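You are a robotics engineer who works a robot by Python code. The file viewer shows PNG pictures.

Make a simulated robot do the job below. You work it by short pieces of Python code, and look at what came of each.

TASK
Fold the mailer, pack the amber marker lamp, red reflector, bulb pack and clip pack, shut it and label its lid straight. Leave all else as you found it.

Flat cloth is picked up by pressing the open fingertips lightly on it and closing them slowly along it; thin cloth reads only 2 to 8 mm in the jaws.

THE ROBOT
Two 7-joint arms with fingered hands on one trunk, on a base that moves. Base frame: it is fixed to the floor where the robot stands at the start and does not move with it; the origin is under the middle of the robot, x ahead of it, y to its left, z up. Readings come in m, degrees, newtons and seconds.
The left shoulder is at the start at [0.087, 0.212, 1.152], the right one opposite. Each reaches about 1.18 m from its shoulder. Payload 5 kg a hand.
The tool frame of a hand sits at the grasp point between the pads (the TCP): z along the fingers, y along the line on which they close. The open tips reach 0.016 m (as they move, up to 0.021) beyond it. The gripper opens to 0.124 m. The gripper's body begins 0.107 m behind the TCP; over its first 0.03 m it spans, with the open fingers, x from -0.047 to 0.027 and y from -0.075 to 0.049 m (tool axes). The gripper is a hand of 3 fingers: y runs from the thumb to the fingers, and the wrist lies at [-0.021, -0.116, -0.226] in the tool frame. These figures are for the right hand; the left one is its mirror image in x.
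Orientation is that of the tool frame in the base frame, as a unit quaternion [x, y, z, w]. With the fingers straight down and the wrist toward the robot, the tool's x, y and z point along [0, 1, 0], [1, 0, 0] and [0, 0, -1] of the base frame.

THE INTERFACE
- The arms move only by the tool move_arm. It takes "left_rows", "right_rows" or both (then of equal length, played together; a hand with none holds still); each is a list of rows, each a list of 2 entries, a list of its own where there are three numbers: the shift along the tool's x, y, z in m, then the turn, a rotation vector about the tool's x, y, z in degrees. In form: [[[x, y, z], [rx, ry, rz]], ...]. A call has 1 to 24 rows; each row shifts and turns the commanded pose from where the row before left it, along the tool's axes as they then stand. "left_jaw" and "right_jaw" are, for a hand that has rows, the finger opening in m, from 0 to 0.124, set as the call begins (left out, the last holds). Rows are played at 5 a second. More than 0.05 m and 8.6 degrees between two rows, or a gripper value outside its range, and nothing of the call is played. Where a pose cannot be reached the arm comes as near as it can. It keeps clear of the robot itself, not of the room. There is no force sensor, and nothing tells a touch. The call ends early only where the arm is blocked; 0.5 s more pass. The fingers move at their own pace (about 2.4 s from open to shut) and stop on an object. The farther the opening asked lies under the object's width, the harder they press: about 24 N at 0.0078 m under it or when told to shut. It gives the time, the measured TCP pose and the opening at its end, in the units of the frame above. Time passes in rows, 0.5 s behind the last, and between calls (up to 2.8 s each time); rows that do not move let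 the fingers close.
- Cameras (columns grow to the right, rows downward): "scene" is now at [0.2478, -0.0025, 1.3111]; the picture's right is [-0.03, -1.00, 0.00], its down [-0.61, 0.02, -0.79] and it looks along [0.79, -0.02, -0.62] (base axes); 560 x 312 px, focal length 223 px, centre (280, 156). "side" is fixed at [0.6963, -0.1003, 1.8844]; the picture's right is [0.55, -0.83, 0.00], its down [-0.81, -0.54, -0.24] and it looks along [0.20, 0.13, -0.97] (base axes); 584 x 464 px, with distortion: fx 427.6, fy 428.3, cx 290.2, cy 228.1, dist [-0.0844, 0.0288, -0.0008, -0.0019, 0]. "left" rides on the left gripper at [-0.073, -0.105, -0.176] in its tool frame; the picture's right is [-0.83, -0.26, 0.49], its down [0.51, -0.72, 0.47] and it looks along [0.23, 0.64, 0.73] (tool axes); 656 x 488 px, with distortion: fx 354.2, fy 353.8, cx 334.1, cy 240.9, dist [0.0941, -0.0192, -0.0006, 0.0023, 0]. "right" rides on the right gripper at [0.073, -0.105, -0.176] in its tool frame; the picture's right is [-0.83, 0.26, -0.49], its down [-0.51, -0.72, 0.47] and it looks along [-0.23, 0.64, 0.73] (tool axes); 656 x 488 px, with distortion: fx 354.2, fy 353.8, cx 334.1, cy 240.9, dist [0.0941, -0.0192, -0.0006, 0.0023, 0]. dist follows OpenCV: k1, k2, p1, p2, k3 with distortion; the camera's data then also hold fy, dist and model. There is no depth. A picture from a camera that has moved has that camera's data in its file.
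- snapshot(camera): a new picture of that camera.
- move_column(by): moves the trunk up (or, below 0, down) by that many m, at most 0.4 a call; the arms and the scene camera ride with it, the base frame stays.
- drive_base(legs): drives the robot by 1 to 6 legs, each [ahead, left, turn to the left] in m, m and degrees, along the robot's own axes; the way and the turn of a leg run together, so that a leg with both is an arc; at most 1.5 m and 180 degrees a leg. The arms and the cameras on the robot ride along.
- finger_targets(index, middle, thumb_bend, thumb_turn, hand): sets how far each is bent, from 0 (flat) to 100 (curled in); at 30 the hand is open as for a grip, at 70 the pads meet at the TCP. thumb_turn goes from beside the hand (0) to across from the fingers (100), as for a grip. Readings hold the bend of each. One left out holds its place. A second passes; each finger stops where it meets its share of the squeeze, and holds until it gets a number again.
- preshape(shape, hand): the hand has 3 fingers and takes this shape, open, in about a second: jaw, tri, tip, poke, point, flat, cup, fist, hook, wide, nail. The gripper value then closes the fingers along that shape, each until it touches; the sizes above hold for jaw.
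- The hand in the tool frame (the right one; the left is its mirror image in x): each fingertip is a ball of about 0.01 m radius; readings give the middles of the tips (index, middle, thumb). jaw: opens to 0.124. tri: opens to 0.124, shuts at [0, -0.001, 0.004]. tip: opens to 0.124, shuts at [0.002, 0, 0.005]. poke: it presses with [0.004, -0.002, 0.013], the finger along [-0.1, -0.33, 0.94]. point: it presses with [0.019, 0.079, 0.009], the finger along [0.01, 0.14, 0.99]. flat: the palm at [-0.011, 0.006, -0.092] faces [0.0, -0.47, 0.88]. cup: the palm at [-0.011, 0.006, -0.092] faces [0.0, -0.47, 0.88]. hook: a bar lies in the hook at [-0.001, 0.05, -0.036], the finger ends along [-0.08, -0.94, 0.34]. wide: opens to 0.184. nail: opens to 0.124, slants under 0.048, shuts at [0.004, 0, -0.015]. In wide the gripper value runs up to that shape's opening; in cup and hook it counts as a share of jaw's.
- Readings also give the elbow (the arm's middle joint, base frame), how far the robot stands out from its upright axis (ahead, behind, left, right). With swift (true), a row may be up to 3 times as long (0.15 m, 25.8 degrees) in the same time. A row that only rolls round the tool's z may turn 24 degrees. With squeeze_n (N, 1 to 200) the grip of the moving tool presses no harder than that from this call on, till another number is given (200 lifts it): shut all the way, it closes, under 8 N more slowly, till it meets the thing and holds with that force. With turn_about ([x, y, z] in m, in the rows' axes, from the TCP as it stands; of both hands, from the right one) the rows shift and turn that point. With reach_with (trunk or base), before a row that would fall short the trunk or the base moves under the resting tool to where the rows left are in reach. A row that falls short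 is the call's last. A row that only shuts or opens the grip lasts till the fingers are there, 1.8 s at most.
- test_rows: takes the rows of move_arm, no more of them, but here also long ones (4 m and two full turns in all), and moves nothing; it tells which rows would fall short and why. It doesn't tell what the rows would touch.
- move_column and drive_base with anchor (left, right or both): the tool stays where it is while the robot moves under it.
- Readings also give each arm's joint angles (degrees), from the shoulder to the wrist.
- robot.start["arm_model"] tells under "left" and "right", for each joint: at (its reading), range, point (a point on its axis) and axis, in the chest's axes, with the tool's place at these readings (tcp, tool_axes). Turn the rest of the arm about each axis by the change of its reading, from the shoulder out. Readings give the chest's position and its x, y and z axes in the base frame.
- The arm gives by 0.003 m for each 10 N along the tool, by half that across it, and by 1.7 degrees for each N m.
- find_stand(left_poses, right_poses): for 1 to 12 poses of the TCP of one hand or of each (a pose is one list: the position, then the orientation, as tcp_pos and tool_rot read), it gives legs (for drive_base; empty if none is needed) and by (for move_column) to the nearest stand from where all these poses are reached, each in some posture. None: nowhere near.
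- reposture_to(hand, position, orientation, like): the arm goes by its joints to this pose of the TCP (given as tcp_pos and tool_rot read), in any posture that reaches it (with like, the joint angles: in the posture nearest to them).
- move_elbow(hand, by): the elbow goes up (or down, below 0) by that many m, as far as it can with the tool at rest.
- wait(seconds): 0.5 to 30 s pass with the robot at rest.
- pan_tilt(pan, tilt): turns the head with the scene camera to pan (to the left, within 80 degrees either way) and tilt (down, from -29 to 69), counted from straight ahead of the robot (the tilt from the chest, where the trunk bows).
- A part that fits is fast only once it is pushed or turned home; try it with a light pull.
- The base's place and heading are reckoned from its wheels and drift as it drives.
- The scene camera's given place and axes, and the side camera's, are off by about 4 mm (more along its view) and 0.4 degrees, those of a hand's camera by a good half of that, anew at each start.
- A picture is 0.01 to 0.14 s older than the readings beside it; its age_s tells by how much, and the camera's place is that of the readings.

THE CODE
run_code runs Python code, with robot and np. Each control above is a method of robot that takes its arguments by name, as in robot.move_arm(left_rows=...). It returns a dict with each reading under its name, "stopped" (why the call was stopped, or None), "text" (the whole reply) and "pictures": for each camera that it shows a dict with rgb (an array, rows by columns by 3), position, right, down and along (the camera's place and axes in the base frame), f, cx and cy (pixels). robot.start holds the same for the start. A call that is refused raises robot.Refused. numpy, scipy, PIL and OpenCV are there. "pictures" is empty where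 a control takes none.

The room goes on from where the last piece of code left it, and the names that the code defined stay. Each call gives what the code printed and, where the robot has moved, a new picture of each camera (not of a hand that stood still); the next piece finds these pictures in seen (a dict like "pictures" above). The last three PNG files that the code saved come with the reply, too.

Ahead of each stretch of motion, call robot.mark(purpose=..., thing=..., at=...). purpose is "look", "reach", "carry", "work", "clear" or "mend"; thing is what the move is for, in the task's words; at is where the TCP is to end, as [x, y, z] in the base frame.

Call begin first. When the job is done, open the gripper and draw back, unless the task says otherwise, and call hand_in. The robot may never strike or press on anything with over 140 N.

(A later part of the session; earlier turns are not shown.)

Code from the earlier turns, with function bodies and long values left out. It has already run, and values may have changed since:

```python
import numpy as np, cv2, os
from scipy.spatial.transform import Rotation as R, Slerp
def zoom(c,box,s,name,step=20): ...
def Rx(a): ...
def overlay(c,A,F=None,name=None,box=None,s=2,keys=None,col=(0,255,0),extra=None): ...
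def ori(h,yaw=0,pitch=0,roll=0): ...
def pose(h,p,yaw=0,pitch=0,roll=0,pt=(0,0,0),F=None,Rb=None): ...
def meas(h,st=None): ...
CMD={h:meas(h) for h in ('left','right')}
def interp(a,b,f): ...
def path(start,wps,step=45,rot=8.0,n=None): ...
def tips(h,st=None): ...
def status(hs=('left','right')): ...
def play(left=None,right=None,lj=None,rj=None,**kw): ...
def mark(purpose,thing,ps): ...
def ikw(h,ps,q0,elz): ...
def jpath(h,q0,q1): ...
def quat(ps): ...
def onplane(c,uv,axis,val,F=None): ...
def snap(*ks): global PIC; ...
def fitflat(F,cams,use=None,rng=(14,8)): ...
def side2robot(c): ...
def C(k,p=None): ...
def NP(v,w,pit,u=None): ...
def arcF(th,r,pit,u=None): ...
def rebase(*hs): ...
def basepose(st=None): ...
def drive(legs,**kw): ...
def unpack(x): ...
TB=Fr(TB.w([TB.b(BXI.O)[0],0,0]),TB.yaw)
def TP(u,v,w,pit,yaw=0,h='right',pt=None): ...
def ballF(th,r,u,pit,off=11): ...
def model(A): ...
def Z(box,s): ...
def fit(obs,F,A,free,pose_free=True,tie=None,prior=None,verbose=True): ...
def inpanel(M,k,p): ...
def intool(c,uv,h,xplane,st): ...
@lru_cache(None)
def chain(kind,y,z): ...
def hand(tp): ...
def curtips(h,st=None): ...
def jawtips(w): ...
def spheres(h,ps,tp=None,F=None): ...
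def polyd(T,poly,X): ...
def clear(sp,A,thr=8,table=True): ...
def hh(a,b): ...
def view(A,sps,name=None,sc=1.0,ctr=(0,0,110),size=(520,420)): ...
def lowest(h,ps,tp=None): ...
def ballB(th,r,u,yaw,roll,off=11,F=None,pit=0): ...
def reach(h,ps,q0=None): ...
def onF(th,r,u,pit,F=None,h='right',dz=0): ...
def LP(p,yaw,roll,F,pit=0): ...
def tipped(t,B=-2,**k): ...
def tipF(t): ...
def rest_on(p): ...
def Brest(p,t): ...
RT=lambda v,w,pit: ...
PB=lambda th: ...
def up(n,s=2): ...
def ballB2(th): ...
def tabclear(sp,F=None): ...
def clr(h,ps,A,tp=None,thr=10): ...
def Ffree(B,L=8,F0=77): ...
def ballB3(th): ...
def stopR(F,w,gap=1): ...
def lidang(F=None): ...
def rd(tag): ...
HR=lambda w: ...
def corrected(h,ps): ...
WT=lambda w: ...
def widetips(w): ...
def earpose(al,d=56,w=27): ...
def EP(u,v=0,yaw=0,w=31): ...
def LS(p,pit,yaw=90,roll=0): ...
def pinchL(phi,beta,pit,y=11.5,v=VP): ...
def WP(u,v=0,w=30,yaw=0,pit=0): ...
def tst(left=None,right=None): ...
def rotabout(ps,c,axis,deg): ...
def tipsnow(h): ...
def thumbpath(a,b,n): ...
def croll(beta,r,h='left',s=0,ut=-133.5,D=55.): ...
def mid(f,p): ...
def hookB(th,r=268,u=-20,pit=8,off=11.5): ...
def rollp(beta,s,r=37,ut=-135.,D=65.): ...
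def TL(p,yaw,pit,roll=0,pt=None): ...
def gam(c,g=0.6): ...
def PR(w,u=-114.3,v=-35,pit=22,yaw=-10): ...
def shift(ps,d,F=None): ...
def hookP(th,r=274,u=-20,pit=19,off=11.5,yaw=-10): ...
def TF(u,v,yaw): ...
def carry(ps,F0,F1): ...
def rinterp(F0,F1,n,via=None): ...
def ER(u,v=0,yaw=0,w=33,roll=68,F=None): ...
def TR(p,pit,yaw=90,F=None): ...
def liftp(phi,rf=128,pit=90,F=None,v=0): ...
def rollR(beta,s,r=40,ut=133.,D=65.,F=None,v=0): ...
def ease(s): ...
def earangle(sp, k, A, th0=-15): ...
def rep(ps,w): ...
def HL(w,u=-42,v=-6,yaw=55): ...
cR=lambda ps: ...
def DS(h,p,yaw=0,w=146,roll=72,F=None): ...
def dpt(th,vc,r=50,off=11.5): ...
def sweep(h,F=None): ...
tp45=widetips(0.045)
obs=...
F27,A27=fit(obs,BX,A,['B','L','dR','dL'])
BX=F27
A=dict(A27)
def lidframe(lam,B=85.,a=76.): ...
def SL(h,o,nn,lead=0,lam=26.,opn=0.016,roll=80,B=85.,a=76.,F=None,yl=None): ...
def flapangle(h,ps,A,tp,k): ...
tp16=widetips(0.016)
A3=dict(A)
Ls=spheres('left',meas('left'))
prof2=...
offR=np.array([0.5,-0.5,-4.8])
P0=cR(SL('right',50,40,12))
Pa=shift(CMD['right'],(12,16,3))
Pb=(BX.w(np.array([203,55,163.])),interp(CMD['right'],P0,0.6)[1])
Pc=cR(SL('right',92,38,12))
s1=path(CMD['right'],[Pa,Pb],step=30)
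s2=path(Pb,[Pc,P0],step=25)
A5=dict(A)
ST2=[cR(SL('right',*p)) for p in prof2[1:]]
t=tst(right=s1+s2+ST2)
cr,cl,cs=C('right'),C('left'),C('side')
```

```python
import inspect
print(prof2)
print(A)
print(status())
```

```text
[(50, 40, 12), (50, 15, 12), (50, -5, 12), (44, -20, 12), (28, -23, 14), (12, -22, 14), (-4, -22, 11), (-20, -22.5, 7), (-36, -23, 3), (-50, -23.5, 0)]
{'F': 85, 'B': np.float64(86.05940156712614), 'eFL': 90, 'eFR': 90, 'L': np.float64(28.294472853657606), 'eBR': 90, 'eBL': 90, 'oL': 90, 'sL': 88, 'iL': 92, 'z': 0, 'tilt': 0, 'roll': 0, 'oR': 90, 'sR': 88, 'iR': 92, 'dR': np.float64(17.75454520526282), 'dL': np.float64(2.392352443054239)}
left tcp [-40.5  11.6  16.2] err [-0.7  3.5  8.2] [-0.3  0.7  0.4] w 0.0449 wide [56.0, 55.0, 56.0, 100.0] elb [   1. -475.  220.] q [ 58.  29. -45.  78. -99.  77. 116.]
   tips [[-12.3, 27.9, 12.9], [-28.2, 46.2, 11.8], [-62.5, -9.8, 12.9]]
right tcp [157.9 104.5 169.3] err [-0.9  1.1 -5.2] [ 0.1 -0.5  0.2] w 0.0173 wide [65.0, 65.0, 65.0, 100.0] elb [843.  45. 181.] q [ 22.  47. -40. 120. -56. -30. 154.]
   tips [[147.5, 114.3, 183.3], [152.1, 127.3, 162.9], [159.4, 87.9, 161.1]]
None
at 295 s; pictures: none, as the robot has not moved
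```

```python
snap()
overlay(C('side'),A,name='a.png',box=(100,220,400,464),s=3)
overlay(C('right'),A,name='b.png',s=1.5 if False else 1)
overlay(C('scene'),A,name='c.png',box=(140,20,480,290),s=3)
print(len(ST2)); 
for p in ST2: print(BX.b(p[0]).round(1))
print(tst(right=ST2))
```

```text
9
[158.8  80.9 163.6]
[158.8  62.9 154.8]
[152.8  49.5 148.2]
[136.2  46.7 146.9]
[120.2  47.6 147.3]
[105.2  47.7 147.3]
[ 90.5  47.2 147.1]
[ 75.8  46.7 146.9]
[ 62.8  46.1 146.6]
every row is in reach
at 295 s; pictures: scene, side, a.png, b.png, c.png
```

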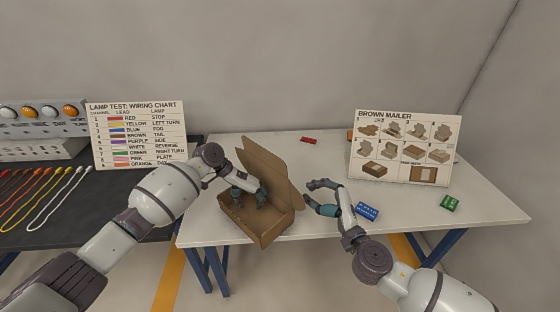

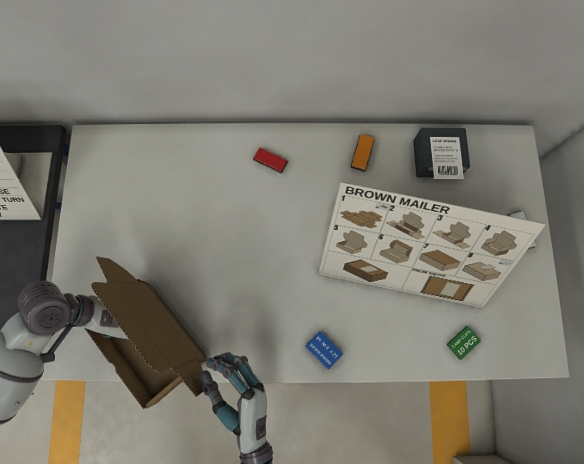

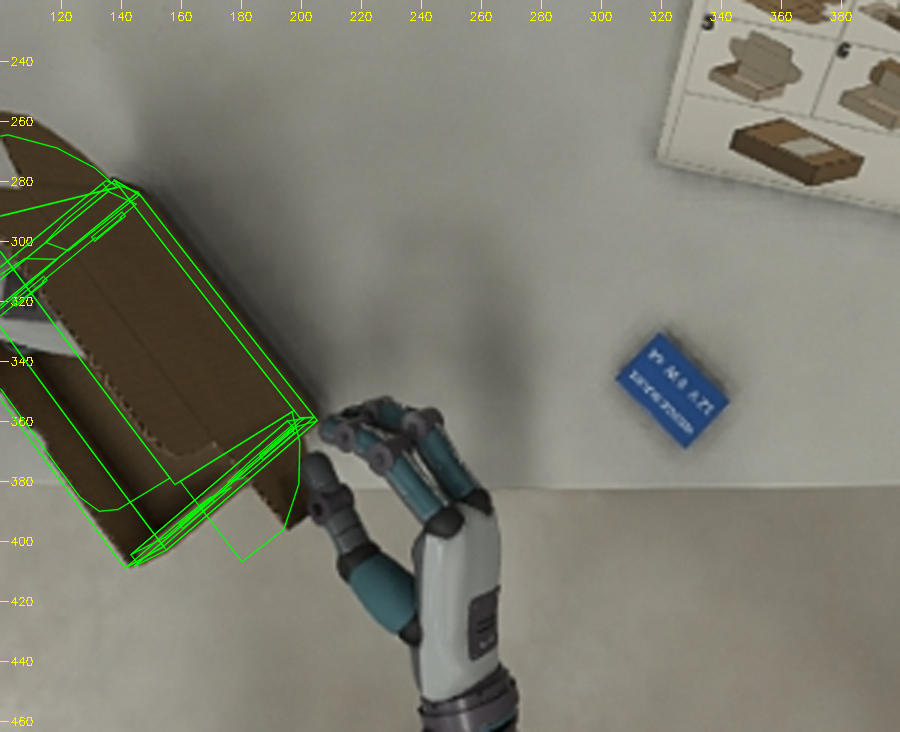

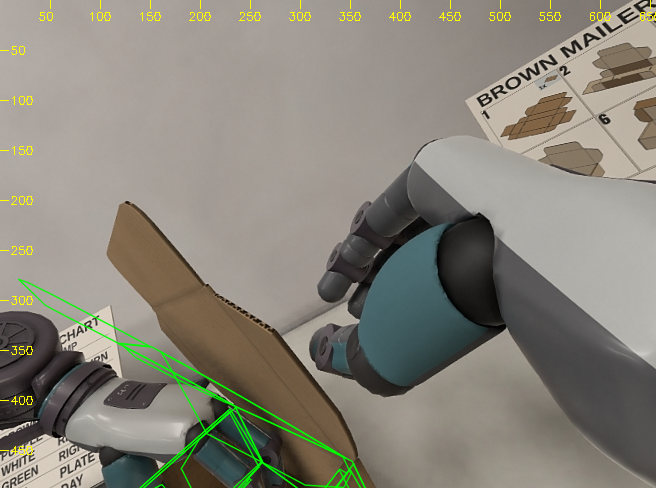

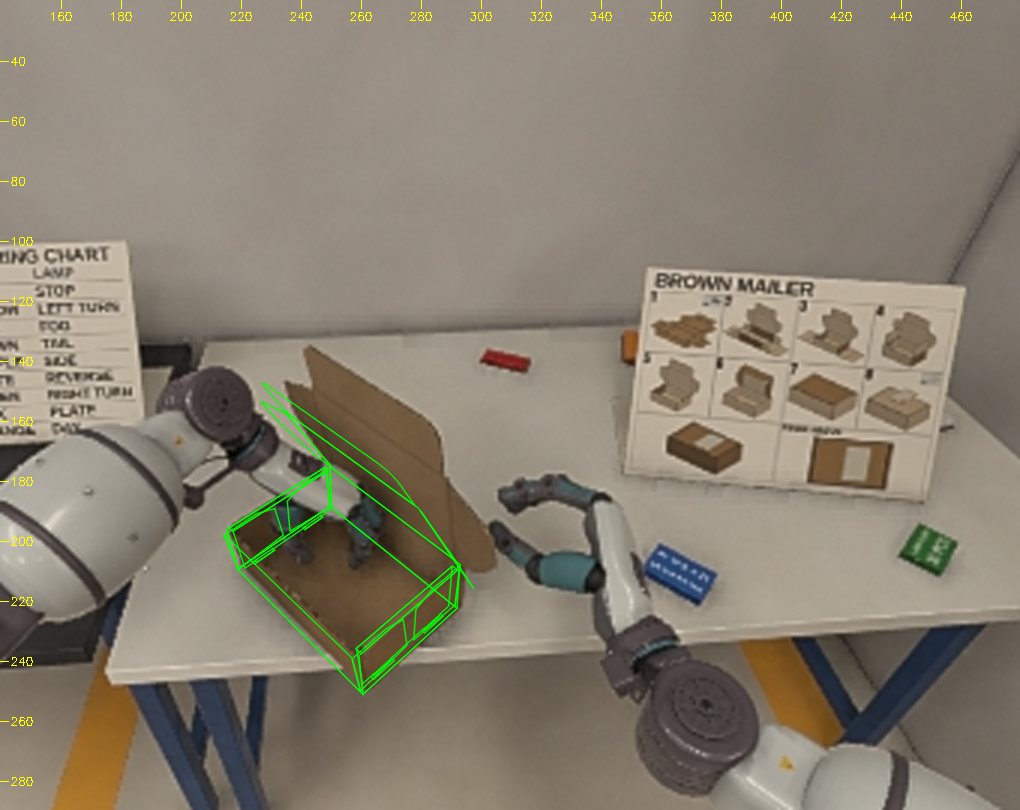

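```python
mark('work','right dust flap of the mailer',ST2[-1])
rows=path(CMD['right'],ST2[:4],step=12,rot=4)
print(len(rows),tst(right=rows))
play(right=rows)
status(('right',))
snap()
zoom(C('side'),(60,230,330,464),3,'a.png')
zoom(C('scene'),(180,110,400,270),4,'c.png')
```

```text
7 every row is in reach
right tcp [138.7  45.8 143.9] err [ 2.6 -0.9 -3. ] [-0.2 -0.3  0.3] w 0.017 wide [65.0, 65.0, 65.0, 100.0] elb [828.   5. 144.] q [ 19.  40. -41. 119. -57. -29. 148.]
   tips [[127.8, 55.3, 157.7], [132.2, 68.4, 137.3], [140.2, 30.0, 135.2]]
at 297 s; pictures: scene, right, left, side, a.png, c.png
```

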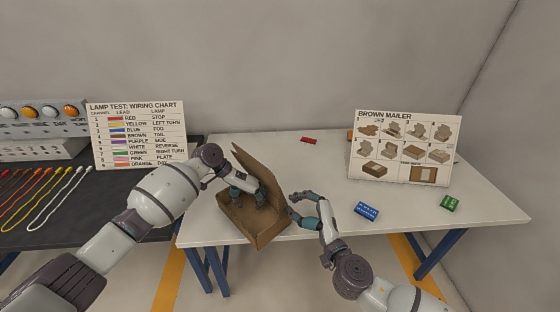

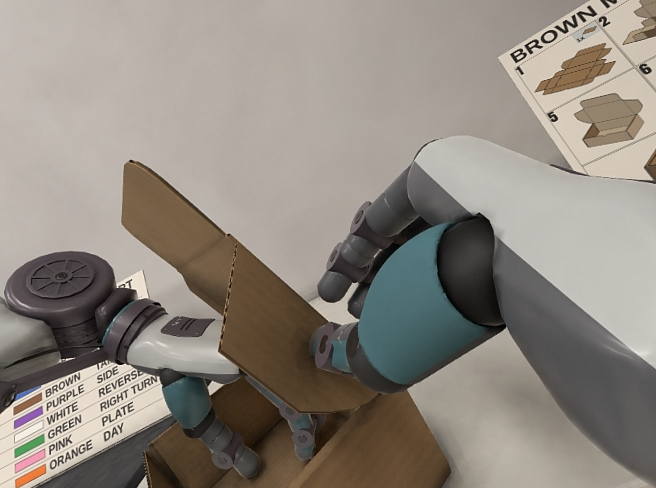

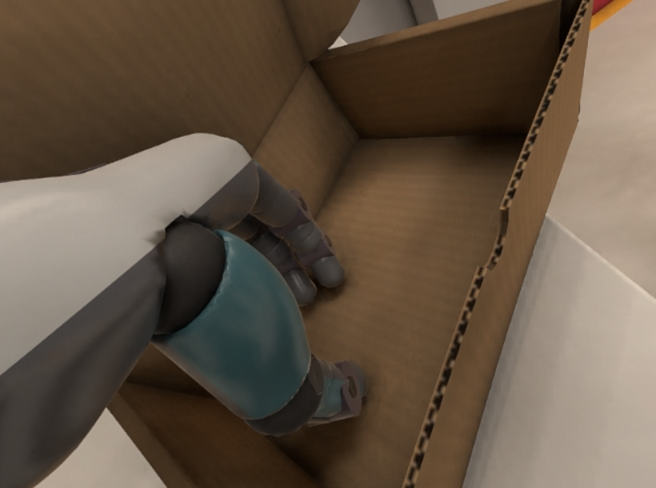

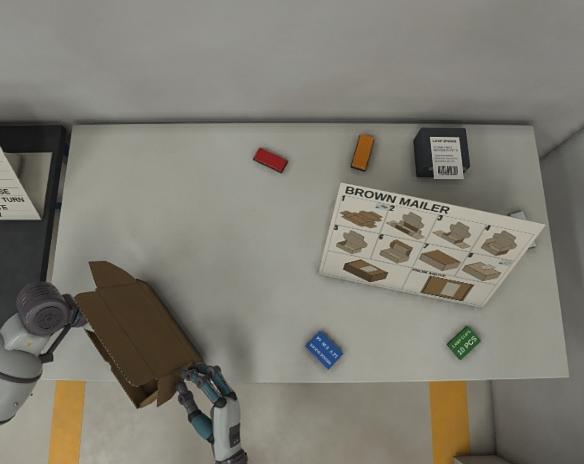

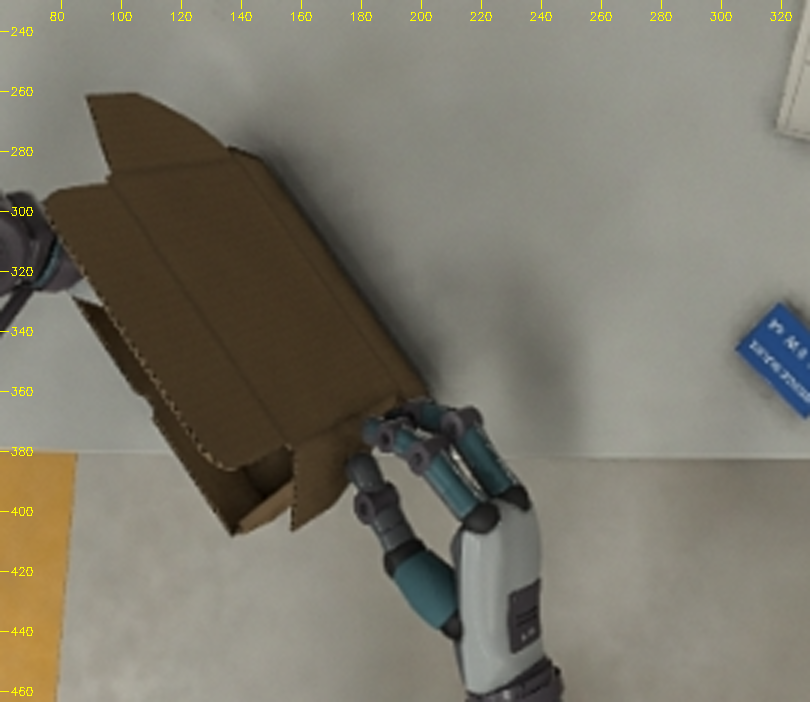

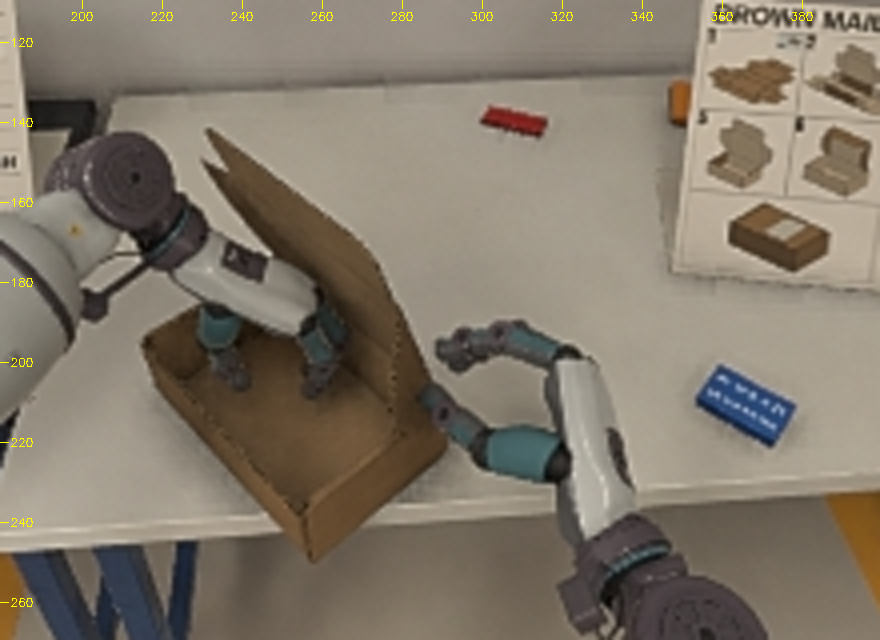

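```python
sd=C('side'); rc=C('right'); lc=C('left'); sc=C('scene')
obs=[(sd,(137.5,408),'F',(-117.5,76)),(sd,(88.5,261.5),'dL',(119,66.7)),(sd,(157,406),'dR',(-119,66.7)),(sd,(96,289),'L',(-110.3,148.8)),(sd,(157,378),'L',(110.3,148.8)),
(rc,(232,236),'L',(110.3,148.8)),(rc,(220,352),'dR',(-119,66.7)),(sc,(258,249.5),'base',(121,-77))]
print(list(model(A).keys()))
print(model(A)['dR'][1],model(A)['dL'][1])
```

```text
['base', 'F', 'B', 'L', 'T', 'eBR', 'eFR', 'dR', 'oR', 'sR', 'iR', 'slotR0', 'slotR1', 'eBL', 'eFL', 'dL', 'oL', 'sL', 'iL', 'slotL0', 'slotL1']
[(-3, 0), (-9, 22), (-30, 47), (-66, 66.7), (-119, 66.7), (-143, 0)] [(3, 0), (9, 22), (30, 47), (66, 66.7), (119, 66.7), (143, 0)]
at 297 s; pictures: none, as the robot has not moved
```

```python
A1=dict(A); A1['dR']=60; A1['L']=21
F28,A6=fit(obs[:-1],BX,A1,['L','dR','dL'])
print(TB.b(F28.O),F28.yaw-TB.yaw,A6)
overlay(sd,A6,F=F28,name='a.png',box=(60,230,330,464),s=3,keys=['F','B','L','T','dR','dL','oR'])
overlay(rc,A6,F=F28,name='b.png',s=2,box=(100,140,500,488),keys=['F','B','L','T','dR','dL','oR'])
overlay(lc,A6,F=F28,name='c.png',s=1,keys=['F','B','L','T','dR','dL','oR','base','iR'])
print(F28.b(meas('right')[0]),F28.b(meas('left')[0]))
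```

```text
dpose [-3.2 -5.2 -2.2] {'L': 22.5, 'dR': 58.6, 'dL': -0.5} res [2.2 0.  1.  1.1 1.3 0.3 0.5]
[-90.3737  92.9921   0.    ] -51.30370252315518 {'F': 85, 'B': np.float64(86.05940156712614), 'eFL': 90, 'eFR': 90, 'L': np.float64(22.519469568068782), 'eBR': 90, 'eBL': 90, 'oL': 90, 'sL': 88, 'iL': 92, 'z': 0, 'tilt': 0, 'roll': 0, 'oR': 90, 'sR': 88, 'iR': 92, 'dR': np.float64(58.558880531690306), 'dL': np.float64(-0.4681829840053666)}
[139.8728  56.4716 143.9   ] [-38.461   15.1649  17.4   ]
at 297 s; pictures: a.png, b.png, c.png
```

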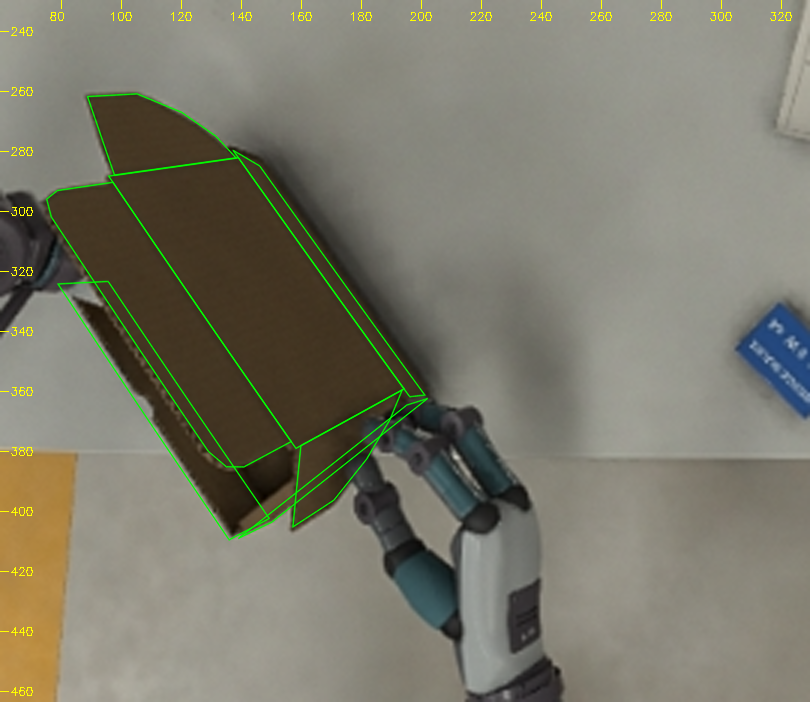

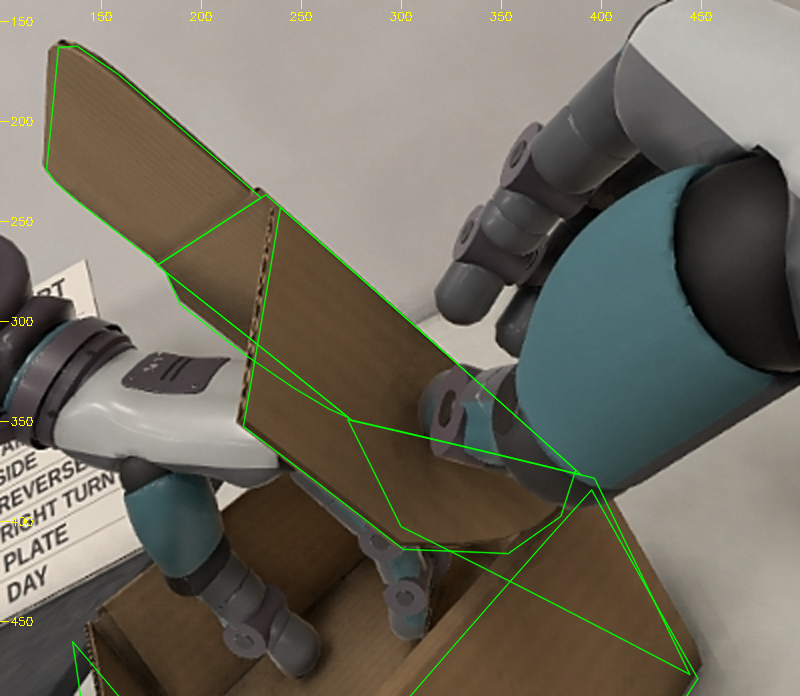

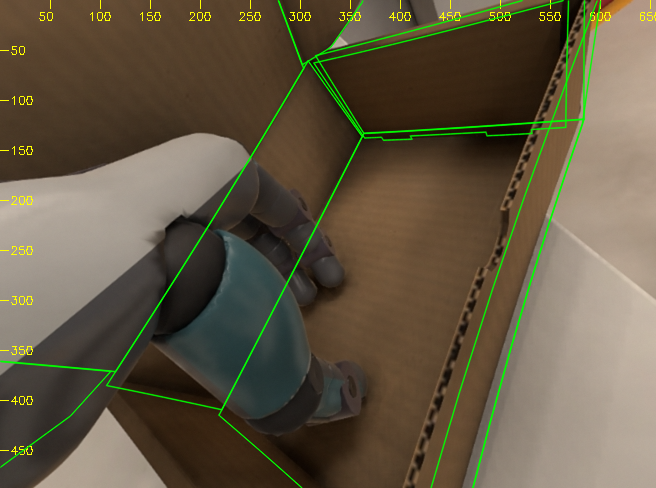

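```python
BX=F28; A=A6
c,t,n=lidframe(26.5,86.)
tp=tips('right'); print('o',tp[:,0]-110.3,'n',(tp-c)@n,'a',(tp-c)@t+76)
prof3=[(28,-19,14),(12,-22,14),(-4,-22,11),(-20,-22.5,7),(-36,-23,3),(-50,-23.5,0)]
ST3=[cR(SL('right',o,nn,l,lam=26.5,B=86.)) for o,nn,l in prof3]
for p in ST3:
    X,r,nm=spheres('right',p); print(BX.b(p[0]).round(1), flapangle('right',p,A,None,'dR'))
rows=path(CMD['right'],ST3[:3],step=10,rot=4)
print(len(rows),tst(right=rows))
play(right=rows)
status(('right',))
snap()
zoom(C('side'),(60,230,330,464),3,'a.png')
zoom(C('scene'),(180,110,400,270),4,'c.png')
```

```text
o [18.2919 22.2044 31.6528] n [ 21.7098  24.4585 -10.5966] a [81.2474 57.0467 72.1503]
[136.2  48.4 148.4] 64.0
[120.2  45.7 147.1] 92.0
[105.2  45.8 147.1] 124.0
[ 90.5  45.3 146.9] 144.0
[ 75.8  44.8 146.6] 156.0
[ 62.8  44.2 146.4] 162.0
5 every row is in reach
right tcp [109.3  48.3 142.8] err [ 4.1  2.6 -4.3] [ 0.1 -0.2  0. ] w 0.0159 wide [63.0, 65.0, 65.0, 100.0] elb [793.  18. 111.] q [ 20.  34. -42. 117. -60. -34. 145.]
   tips [[99.9, 60.5, 156.9], [103.8, 71.3, 136.6], [108.1, 28.8, 133.0]]
at 299 s; pictures: scene, right, left, side, a.png, c.png
```

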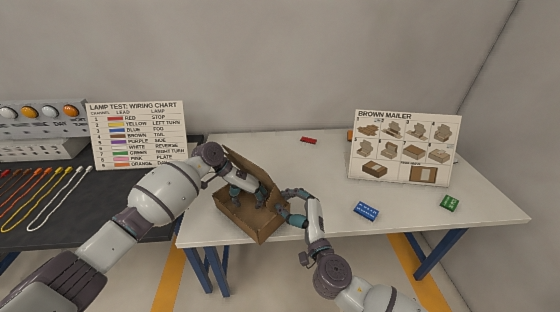

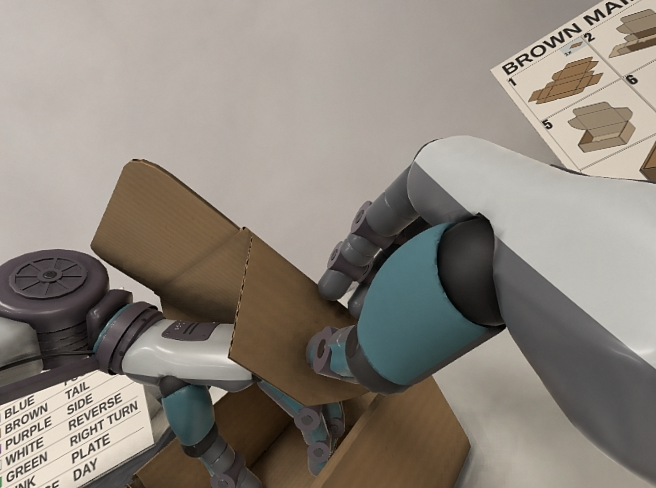

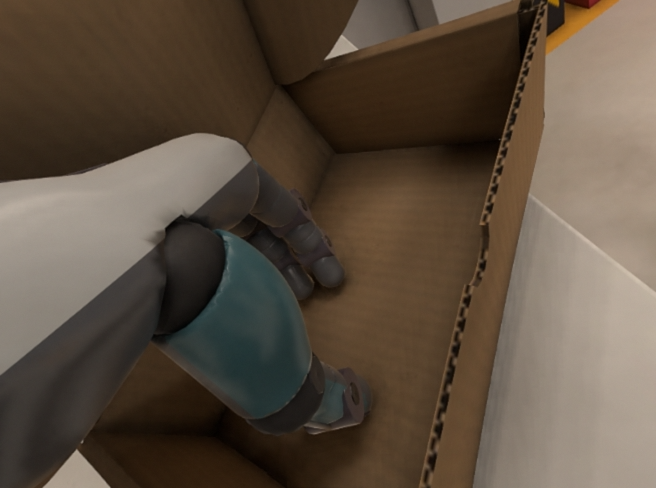

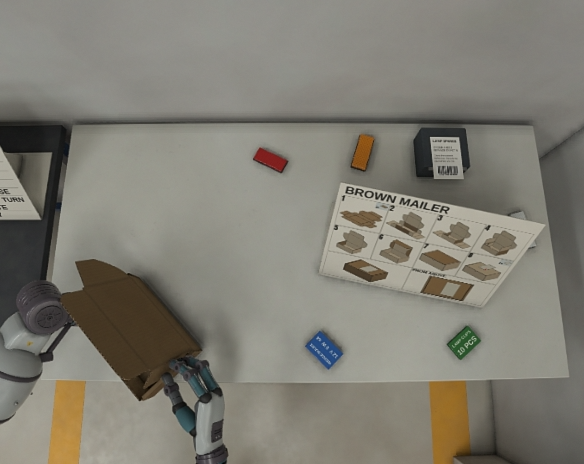

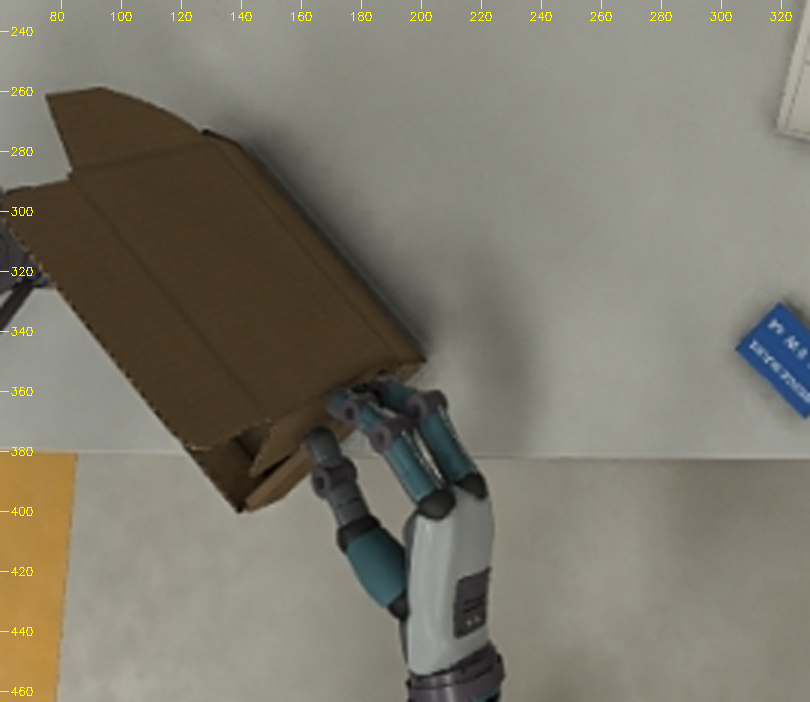

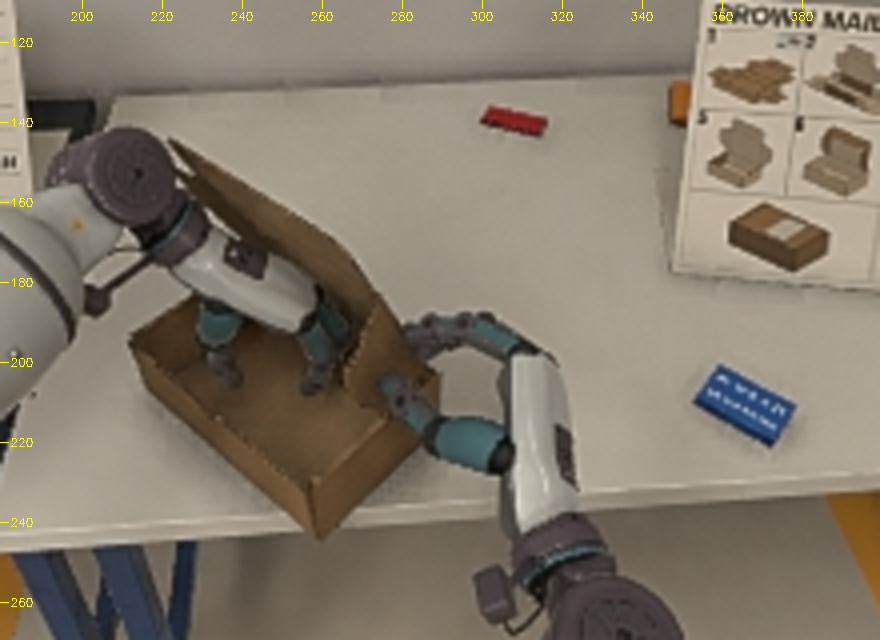

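```python
sd=C('side'); rc=C('right'); lc=C('left'); sc=C('scene')
obs=[(sd,(140,400),'F',(-117.5,76)),(sd,(75.5,261.5),'dL',(119,66.7)),(sd,(143.5,388.5),'dR',(-119,66.7)),(sd,(83,288),'L',(-110.3,148.8)),(sd,(150,372),'L',(110.3,148.8)),
(rc,(245,229),'L',(110.3,148.8)),(rc,(230,356),'dR',(-119,66.7)),(lc,(334,153),'base',(112,76)),(sd,(201.5,350),'base',(121,77))]
A1=dict(A); A1['dR']=85
F29,A7=fit(obs[:-1],BX,A1,['L','dR','dL','B','F'])
print(TB.b(F29.O),F29.yaw-TB.yaw,A7)
overlay(sd,A7,F=F29,name='a.png',box=(40,230,310,464),s=3,keys=['F','B','L','T','dR','dL','oR'])
overlay(rc,A7,F=F29,name='b.png',s=2,box=(80,140,500,488),keys=['F','B','L','T','dR','dL','oR'])
overlay(lc,A7,F=F29,name='c.png',s=1,keys=['F','B','L','T','dR','dL','oR','base','iR'])
BX0=BX; BX=F29
c,t,n=lidframe(90-A7['B']+A7['L'],A7['B'])
tp=tips('right'); print('o',tp[:,0]-110.3,'n',(tp-c)@n,'a',(tp-c)@t+76)
status()
BX=BX0
```

```text
dpose [-16.7   8.7   4.9] {'L': 15.1, 'dR': 83.2, 'dL': -2.9, 'B': 96.1, 'F': 84.9} res [0.1 0.2 1.5 0.4 2.3 2.5 1.  3.8]
[-94.0542 111.443    0.    ] -46.370828007334026 {'F': np.float64(84.85515171474486), 'B': np.float64(96.09461589135782), 'eFL': 90, 'eFR': 90, 'L': np.float64(15.119156967316183), 'eBR': 90, 'eBL': 90, 'oL': 90, 'sL': 88, 'iL': 92, 'z': 0, 'tilt': 0, 'roll': 0, 'oR': 90, 'sR': 88, 'iR': 92, 'dR': np.float64(83.2162159083175), 'dL': np.float64(-2.9117330729933006)}
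o [10.3797 15.1811 15.8077] n [-14.0523  -6.9827 -49.7076] a [85.0966 63.4186 66.5568]
left tcp [-24.3   7.6  17.4] err [-4.3  2.7  9.4] [-0.2  1.6 -0.1] w 0.0518 wide [56.0, 53.0, 52.0, 100.0] elb [  -4. -483.  223.] q [  58.   29.  -45.   78. -100.   77.  116.]
   tips [[4.7, 22.3, 13.7], [-8.0, 43.3, 12.5], [-57.9, -17.8, 13.2]]
right tcp [129.   28.7 142.8] err [ 4.4  2.2 -4.3] [ 0.  -0.2  0. ] w 0.0159 wide [63.0, 65.0, 65.0, 100.0] elb [807. -60. 111.] q [ 20.  34. -42. 117. -60. -34. 145.]
   tips [[120.7, 41.7, 156.9], [125.5, 52.0, 136.6], [126.1, 9.3, 133.0]]
at 299 s; pictures: a.png, b.png, c.png
```

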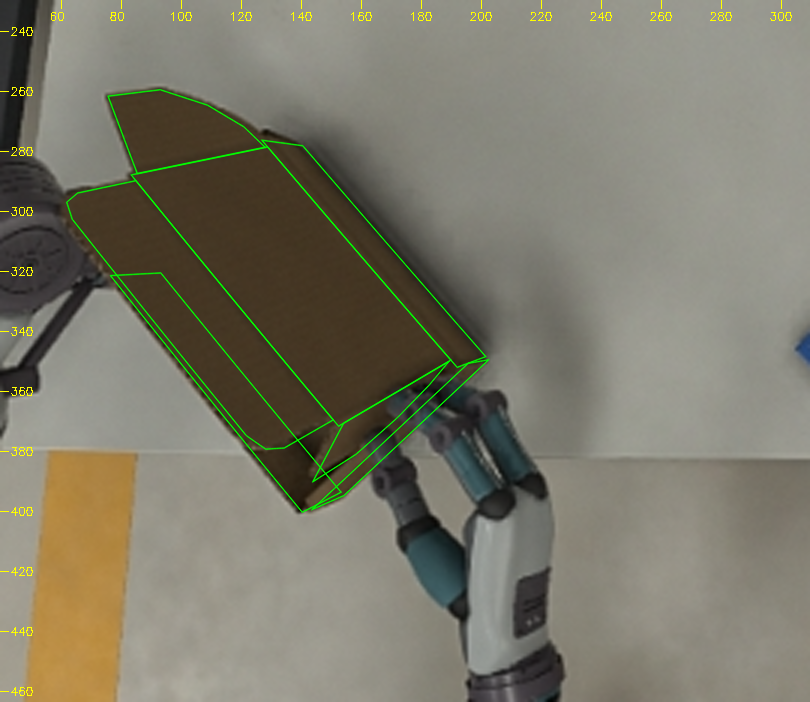

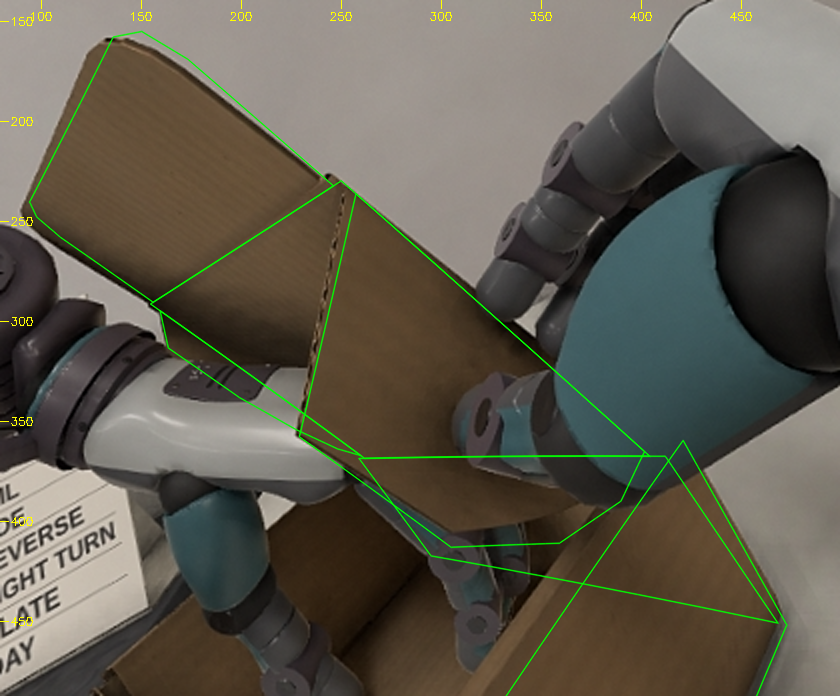

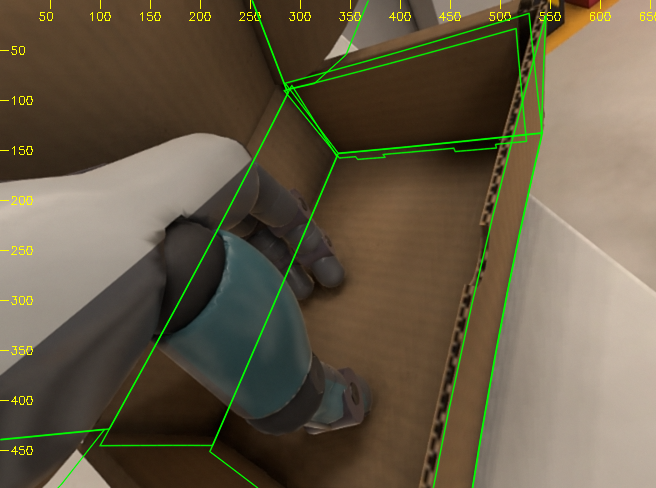

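```python
obs=[(sd,(140,400),'F',(-117.5,76)),(sd,(75.5,261.5),'dL',(119,66.7)),(sd,(143.5,388.5),'dR',(-119,66.7)),(sd,(83,288),'L',(-110.3,148.8)),(sd,(150,372),'L',(110.3,148.8)),
(rc,(245,229),'L',(110.3,148.8)),(rc,(230,356),'dR',(-119,66.7)),(lc,(334,153),'base',(112,76)),(rc,(470,447),'base',(121,77)),(sd,(127.5,273),'oL',(77,76)),(sd,(201.5,350),'oR',(-77,76)),(lc,(281,88),'B',(110,76.5)),(rc,(298,404),'dR',(-66,66.7))]
F29,A7=fit(obs,BX,A1,['L','dR','dL','B','F'])
F29b,A7b=fit(obs,BX,A1,['L','dR','dL','B','F','tilt','roll','z'])
for F_,A_ in ((F29,A7),(F29b,A7b)):
    M=model(A_); T=M['L'][0]; Ti=np.linalg.inv(T)
    tp=F_.b(meas('right')[0]+np.array(curtips('right'))@meas('right')[1].T/1000)
    print(TB.b(F_.O),F_.yaw-TB.yaw,'lam',A_['B']+A_['L']-90,'tips in lid frame',(np.c_[tp,np.ones(3)]@Ti.T)[:,:3].round(1).tolist())
overlay(rc,A7,F=F29,name='b.png',s=2,box=(80,140,500,488),keys=['F','B','L','T','dR','dL','oR'])
zoom(rc,(280,220,440,420),5,'a.png')
```

```text
dpose [-16.6   8.7   5.5] {'L': 15.9, 'dR': 86.6, 'dL': -4.0, 'B': 95.5, 'F': 84.0} res [0.6 0.3 0.6 0.2 3.  3.5 0.7 4.1 2.  0.4 5.8 3.2 4.2]
dpose [-13.9   6.9   5.3] {'L': 21.5, 'dR': 85.7, 'dL': -4.6, 'B': 94.7, 'F': 86.0, 'tilt': 2.7, 'roll': -1.1, 'z': 2.3} res [0.3 0.3 0.7 1.  1.1 0.9 1.4 1.1 0.9 1.3 5.4 1.3 3.5]
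[-93.928  111.3753   0.    ] -45.822152285851686 lam 21.38264929465079 tips in lid frame [[120.9, 86.8, -2.5], [125.8, 64.1, -4.8], [126.1, 76.3, 36.3]]
[-93.6261 108.1366   0.    ] -45.97381997628284 lam 26.113911614313878 tips in lid frame [[121.2, 83.0, -1.5], [125.7, 60.2, -2.9], [126.0, 73.9, 37.7]]
at 299 s; pictures: b.png, a.png
```

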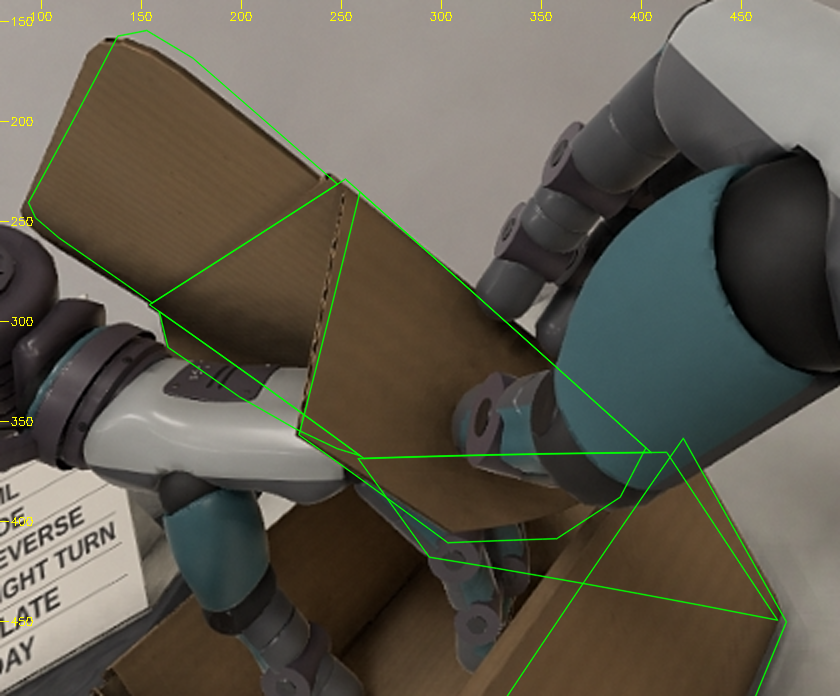

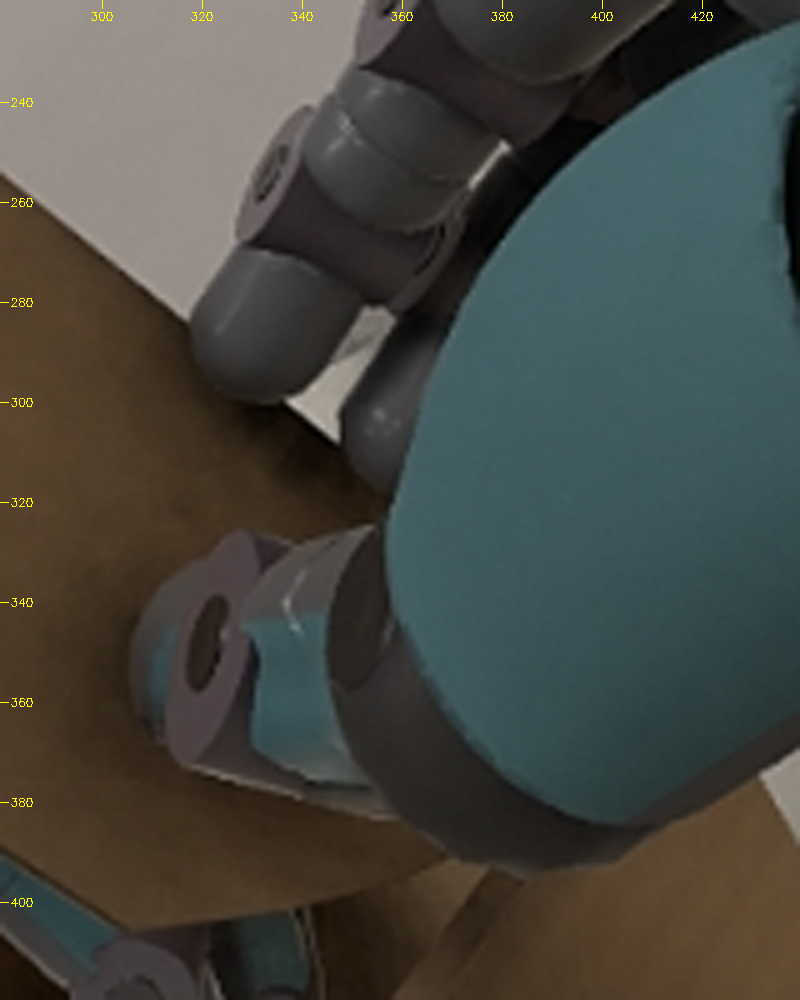

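```python
BX=F29; A=A7
lam=A['B']+A['L']-90; Bq=A['B']
prof4=[(18,-30,12),(17,-22,12),(6,-21,11),(-8,-22,10),(-22,-23,7)]
ST4=[cR(SL('right',o,nn,l,lam=lam,B=Bq)) for o,nn,l in prof4]
print(BX.b(CMD['right'][0]).round(1))
def lidco(h,ps,A,F=None):
    F=F or BX; Ti=np.linalg.inv(model(A)['L'][0]); tp=F.b(ps[0]+np.array(curtips(h))@ps[1].T/1000); return (np.c_[tp,np.ones(3)]@Ti.T)[:,:3].round(1).tolist()
for p in ST4:
    q=shift(p,offR); print(BX.b(p[0]).round(1), flapangle('right',q,A,None,'dR'),lidco('right',q,A))
rows=path(CMD['right'],ST4,step=10,rot=4)
print(len(rows),tst(right=rows))
# left hand vs the swinging flap
X,r,nm=spheres('left',meas('left'))
for th in (100,120,140,160,175):
    A2=dict(A); A2['dR']=th; T,poly=model(A2)['dR']; print(th,(polyd(T,poly,X)-r).min().round(1))
```

```text
[124.7  25.2 147.1]
[126.8  31.8 147.1] 84.0 [[117.7, 83.7, -5.8], [121.6, 60.7, -6.4], [126.5, 76.5, 33.1]]
[125.8  39.3 150. ] 84.0 [[116.7, 83.7, -13.8], [120.6, 60.7, -14.4], [125.5, 76.5, 25.1]]
[115.2  40.2 150.4] 110.0 [[106.4, 83.7, -15.0], [110.2, 60.7, -15.5], [114.4, 76.5, 24.1]]
[101.5  39.3 150. ] 140.0 [[93.0, 83.7, -14.1], [96.8, 60.7, -14.6], [100.4, 76.5, 25.1]]
[ 88.5  38.3 149.6] 154.0 [[80.9, 83.7, -13.6], [84.7, 60.7, -13.8], [86.2, 76.5, 26.0]]
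7 every row is in reach
100 70.3
120 55.6
140 37.4
160 25.8
175 29.1
at 299 s; pictures: scene, side
```

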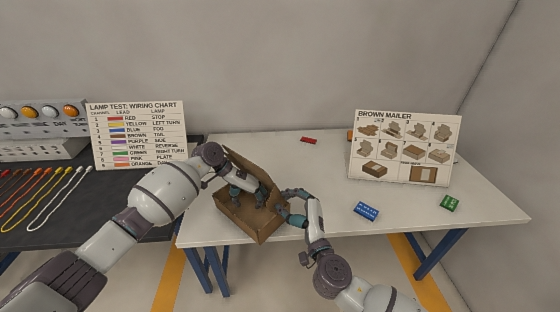

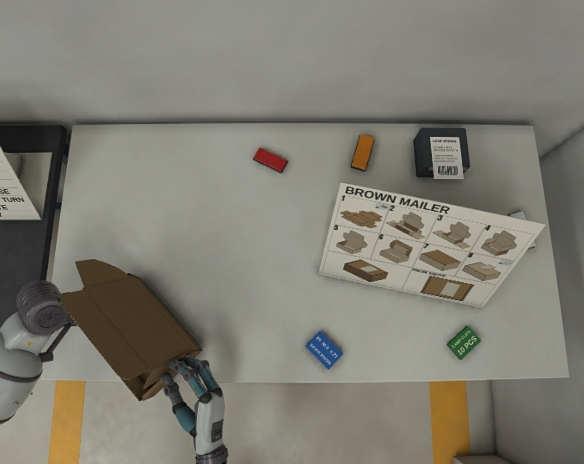

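```python
OP=0.032
prof4=[(21,-34,12),(19,-31,12),(6,-31,11),(-10,-31,10)]
ST4=[cR(SL('right',o,nn,l,lam=lam,B=Bq,opn=OP)) for o,nn,l in prof4]
tpw=np.array(widetips(OP))
def lidco(h,ps,A,F=None,tp=None):
    F=F or BX; Ti=np.linalg.inv(model(A)['L'][0]); tp=np.array(curtips(h) if tp is None else tp)*([1,1,1] if h=='right' else [-1,1,1]); tp=F.b(ps[0]+tp@ps[1].T/1000); return (np.c_[tp,np.ones(3)]@Ti.T)[:,:3].round(1).tolist()
for p in ST4:
    q=shift(p,offR); print(BX.b(p[0]).round(1), flapangle('right',q,A,tpw,'dR'),lidco('right',q,A,tp=tpw))
r1=path(CMD['right'],ST4[:2],n=3); r2=path(ST4[1],ST4[2:],step=10)
print(tst(right=r1+r2))
play(right=r1+r2,rj=OP)
status()
snap()
zoom(C('side'),(40,230,310,464),3,'a.png')
zoom(C('scene'),(180,110,400,270),4,'c.png')
```

```text
[128.2  35.4 148.5] 78.0 [[117.0, 84.0, -16.6], [121.2, 59.9, -17.5], [130.8, 75.9, 34.1]]
[126.2  38.2 149.6] 80.0 [[115.0, 84.0, -19.6], [119.2, 59.9, -20.5], [128.8, 75.9, 31.1]]
[113.6  38.2 149.6] 104.0 [[102.9, 84.0, -19.9], [107.1, 59.9, -20.7], [115.8, 75.9, 31.1]]
[ 98.1  38.2 149.6] 132.0 [[87.8, 84.0, -20.1], [92.0, 59.9, -20.8], [99.8, 75.9, 31.1]]
every row is in reach
left tcp [-22.6   8.5  17. ] err [-2.5  3.5  9. ] [-0.6  1.2  0.5] w 0.0446 wide [55.0, 56.0, 55.0, 100.0] elb [  -8. -483.  223.] q [  58.   29.  -45.   78. -100.   77.  116.]
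   tips [[7.9, 22.9, 12.6], [-7.8, 41.0, 12.3], [-50.9, -15.3, 13.1]]
right tcp [101.1  39.5 142.6] err [ 3.   1.3 -7. ] [-0.2 -0.1  0.1] w 0.0289 wide [66.0, 62.0, 62.0, 100.0] elb [785. -47. 120.] q [ 25.  34. -43. 114. -52. -30. 147.]
   tips [[94.0, 53.3, 155.5], [96.9, 66.3, 136.4], [102.2, 26.3, 137.9]]
at 301 s; pictures: scene, right, left, side, a.png, c.png
```

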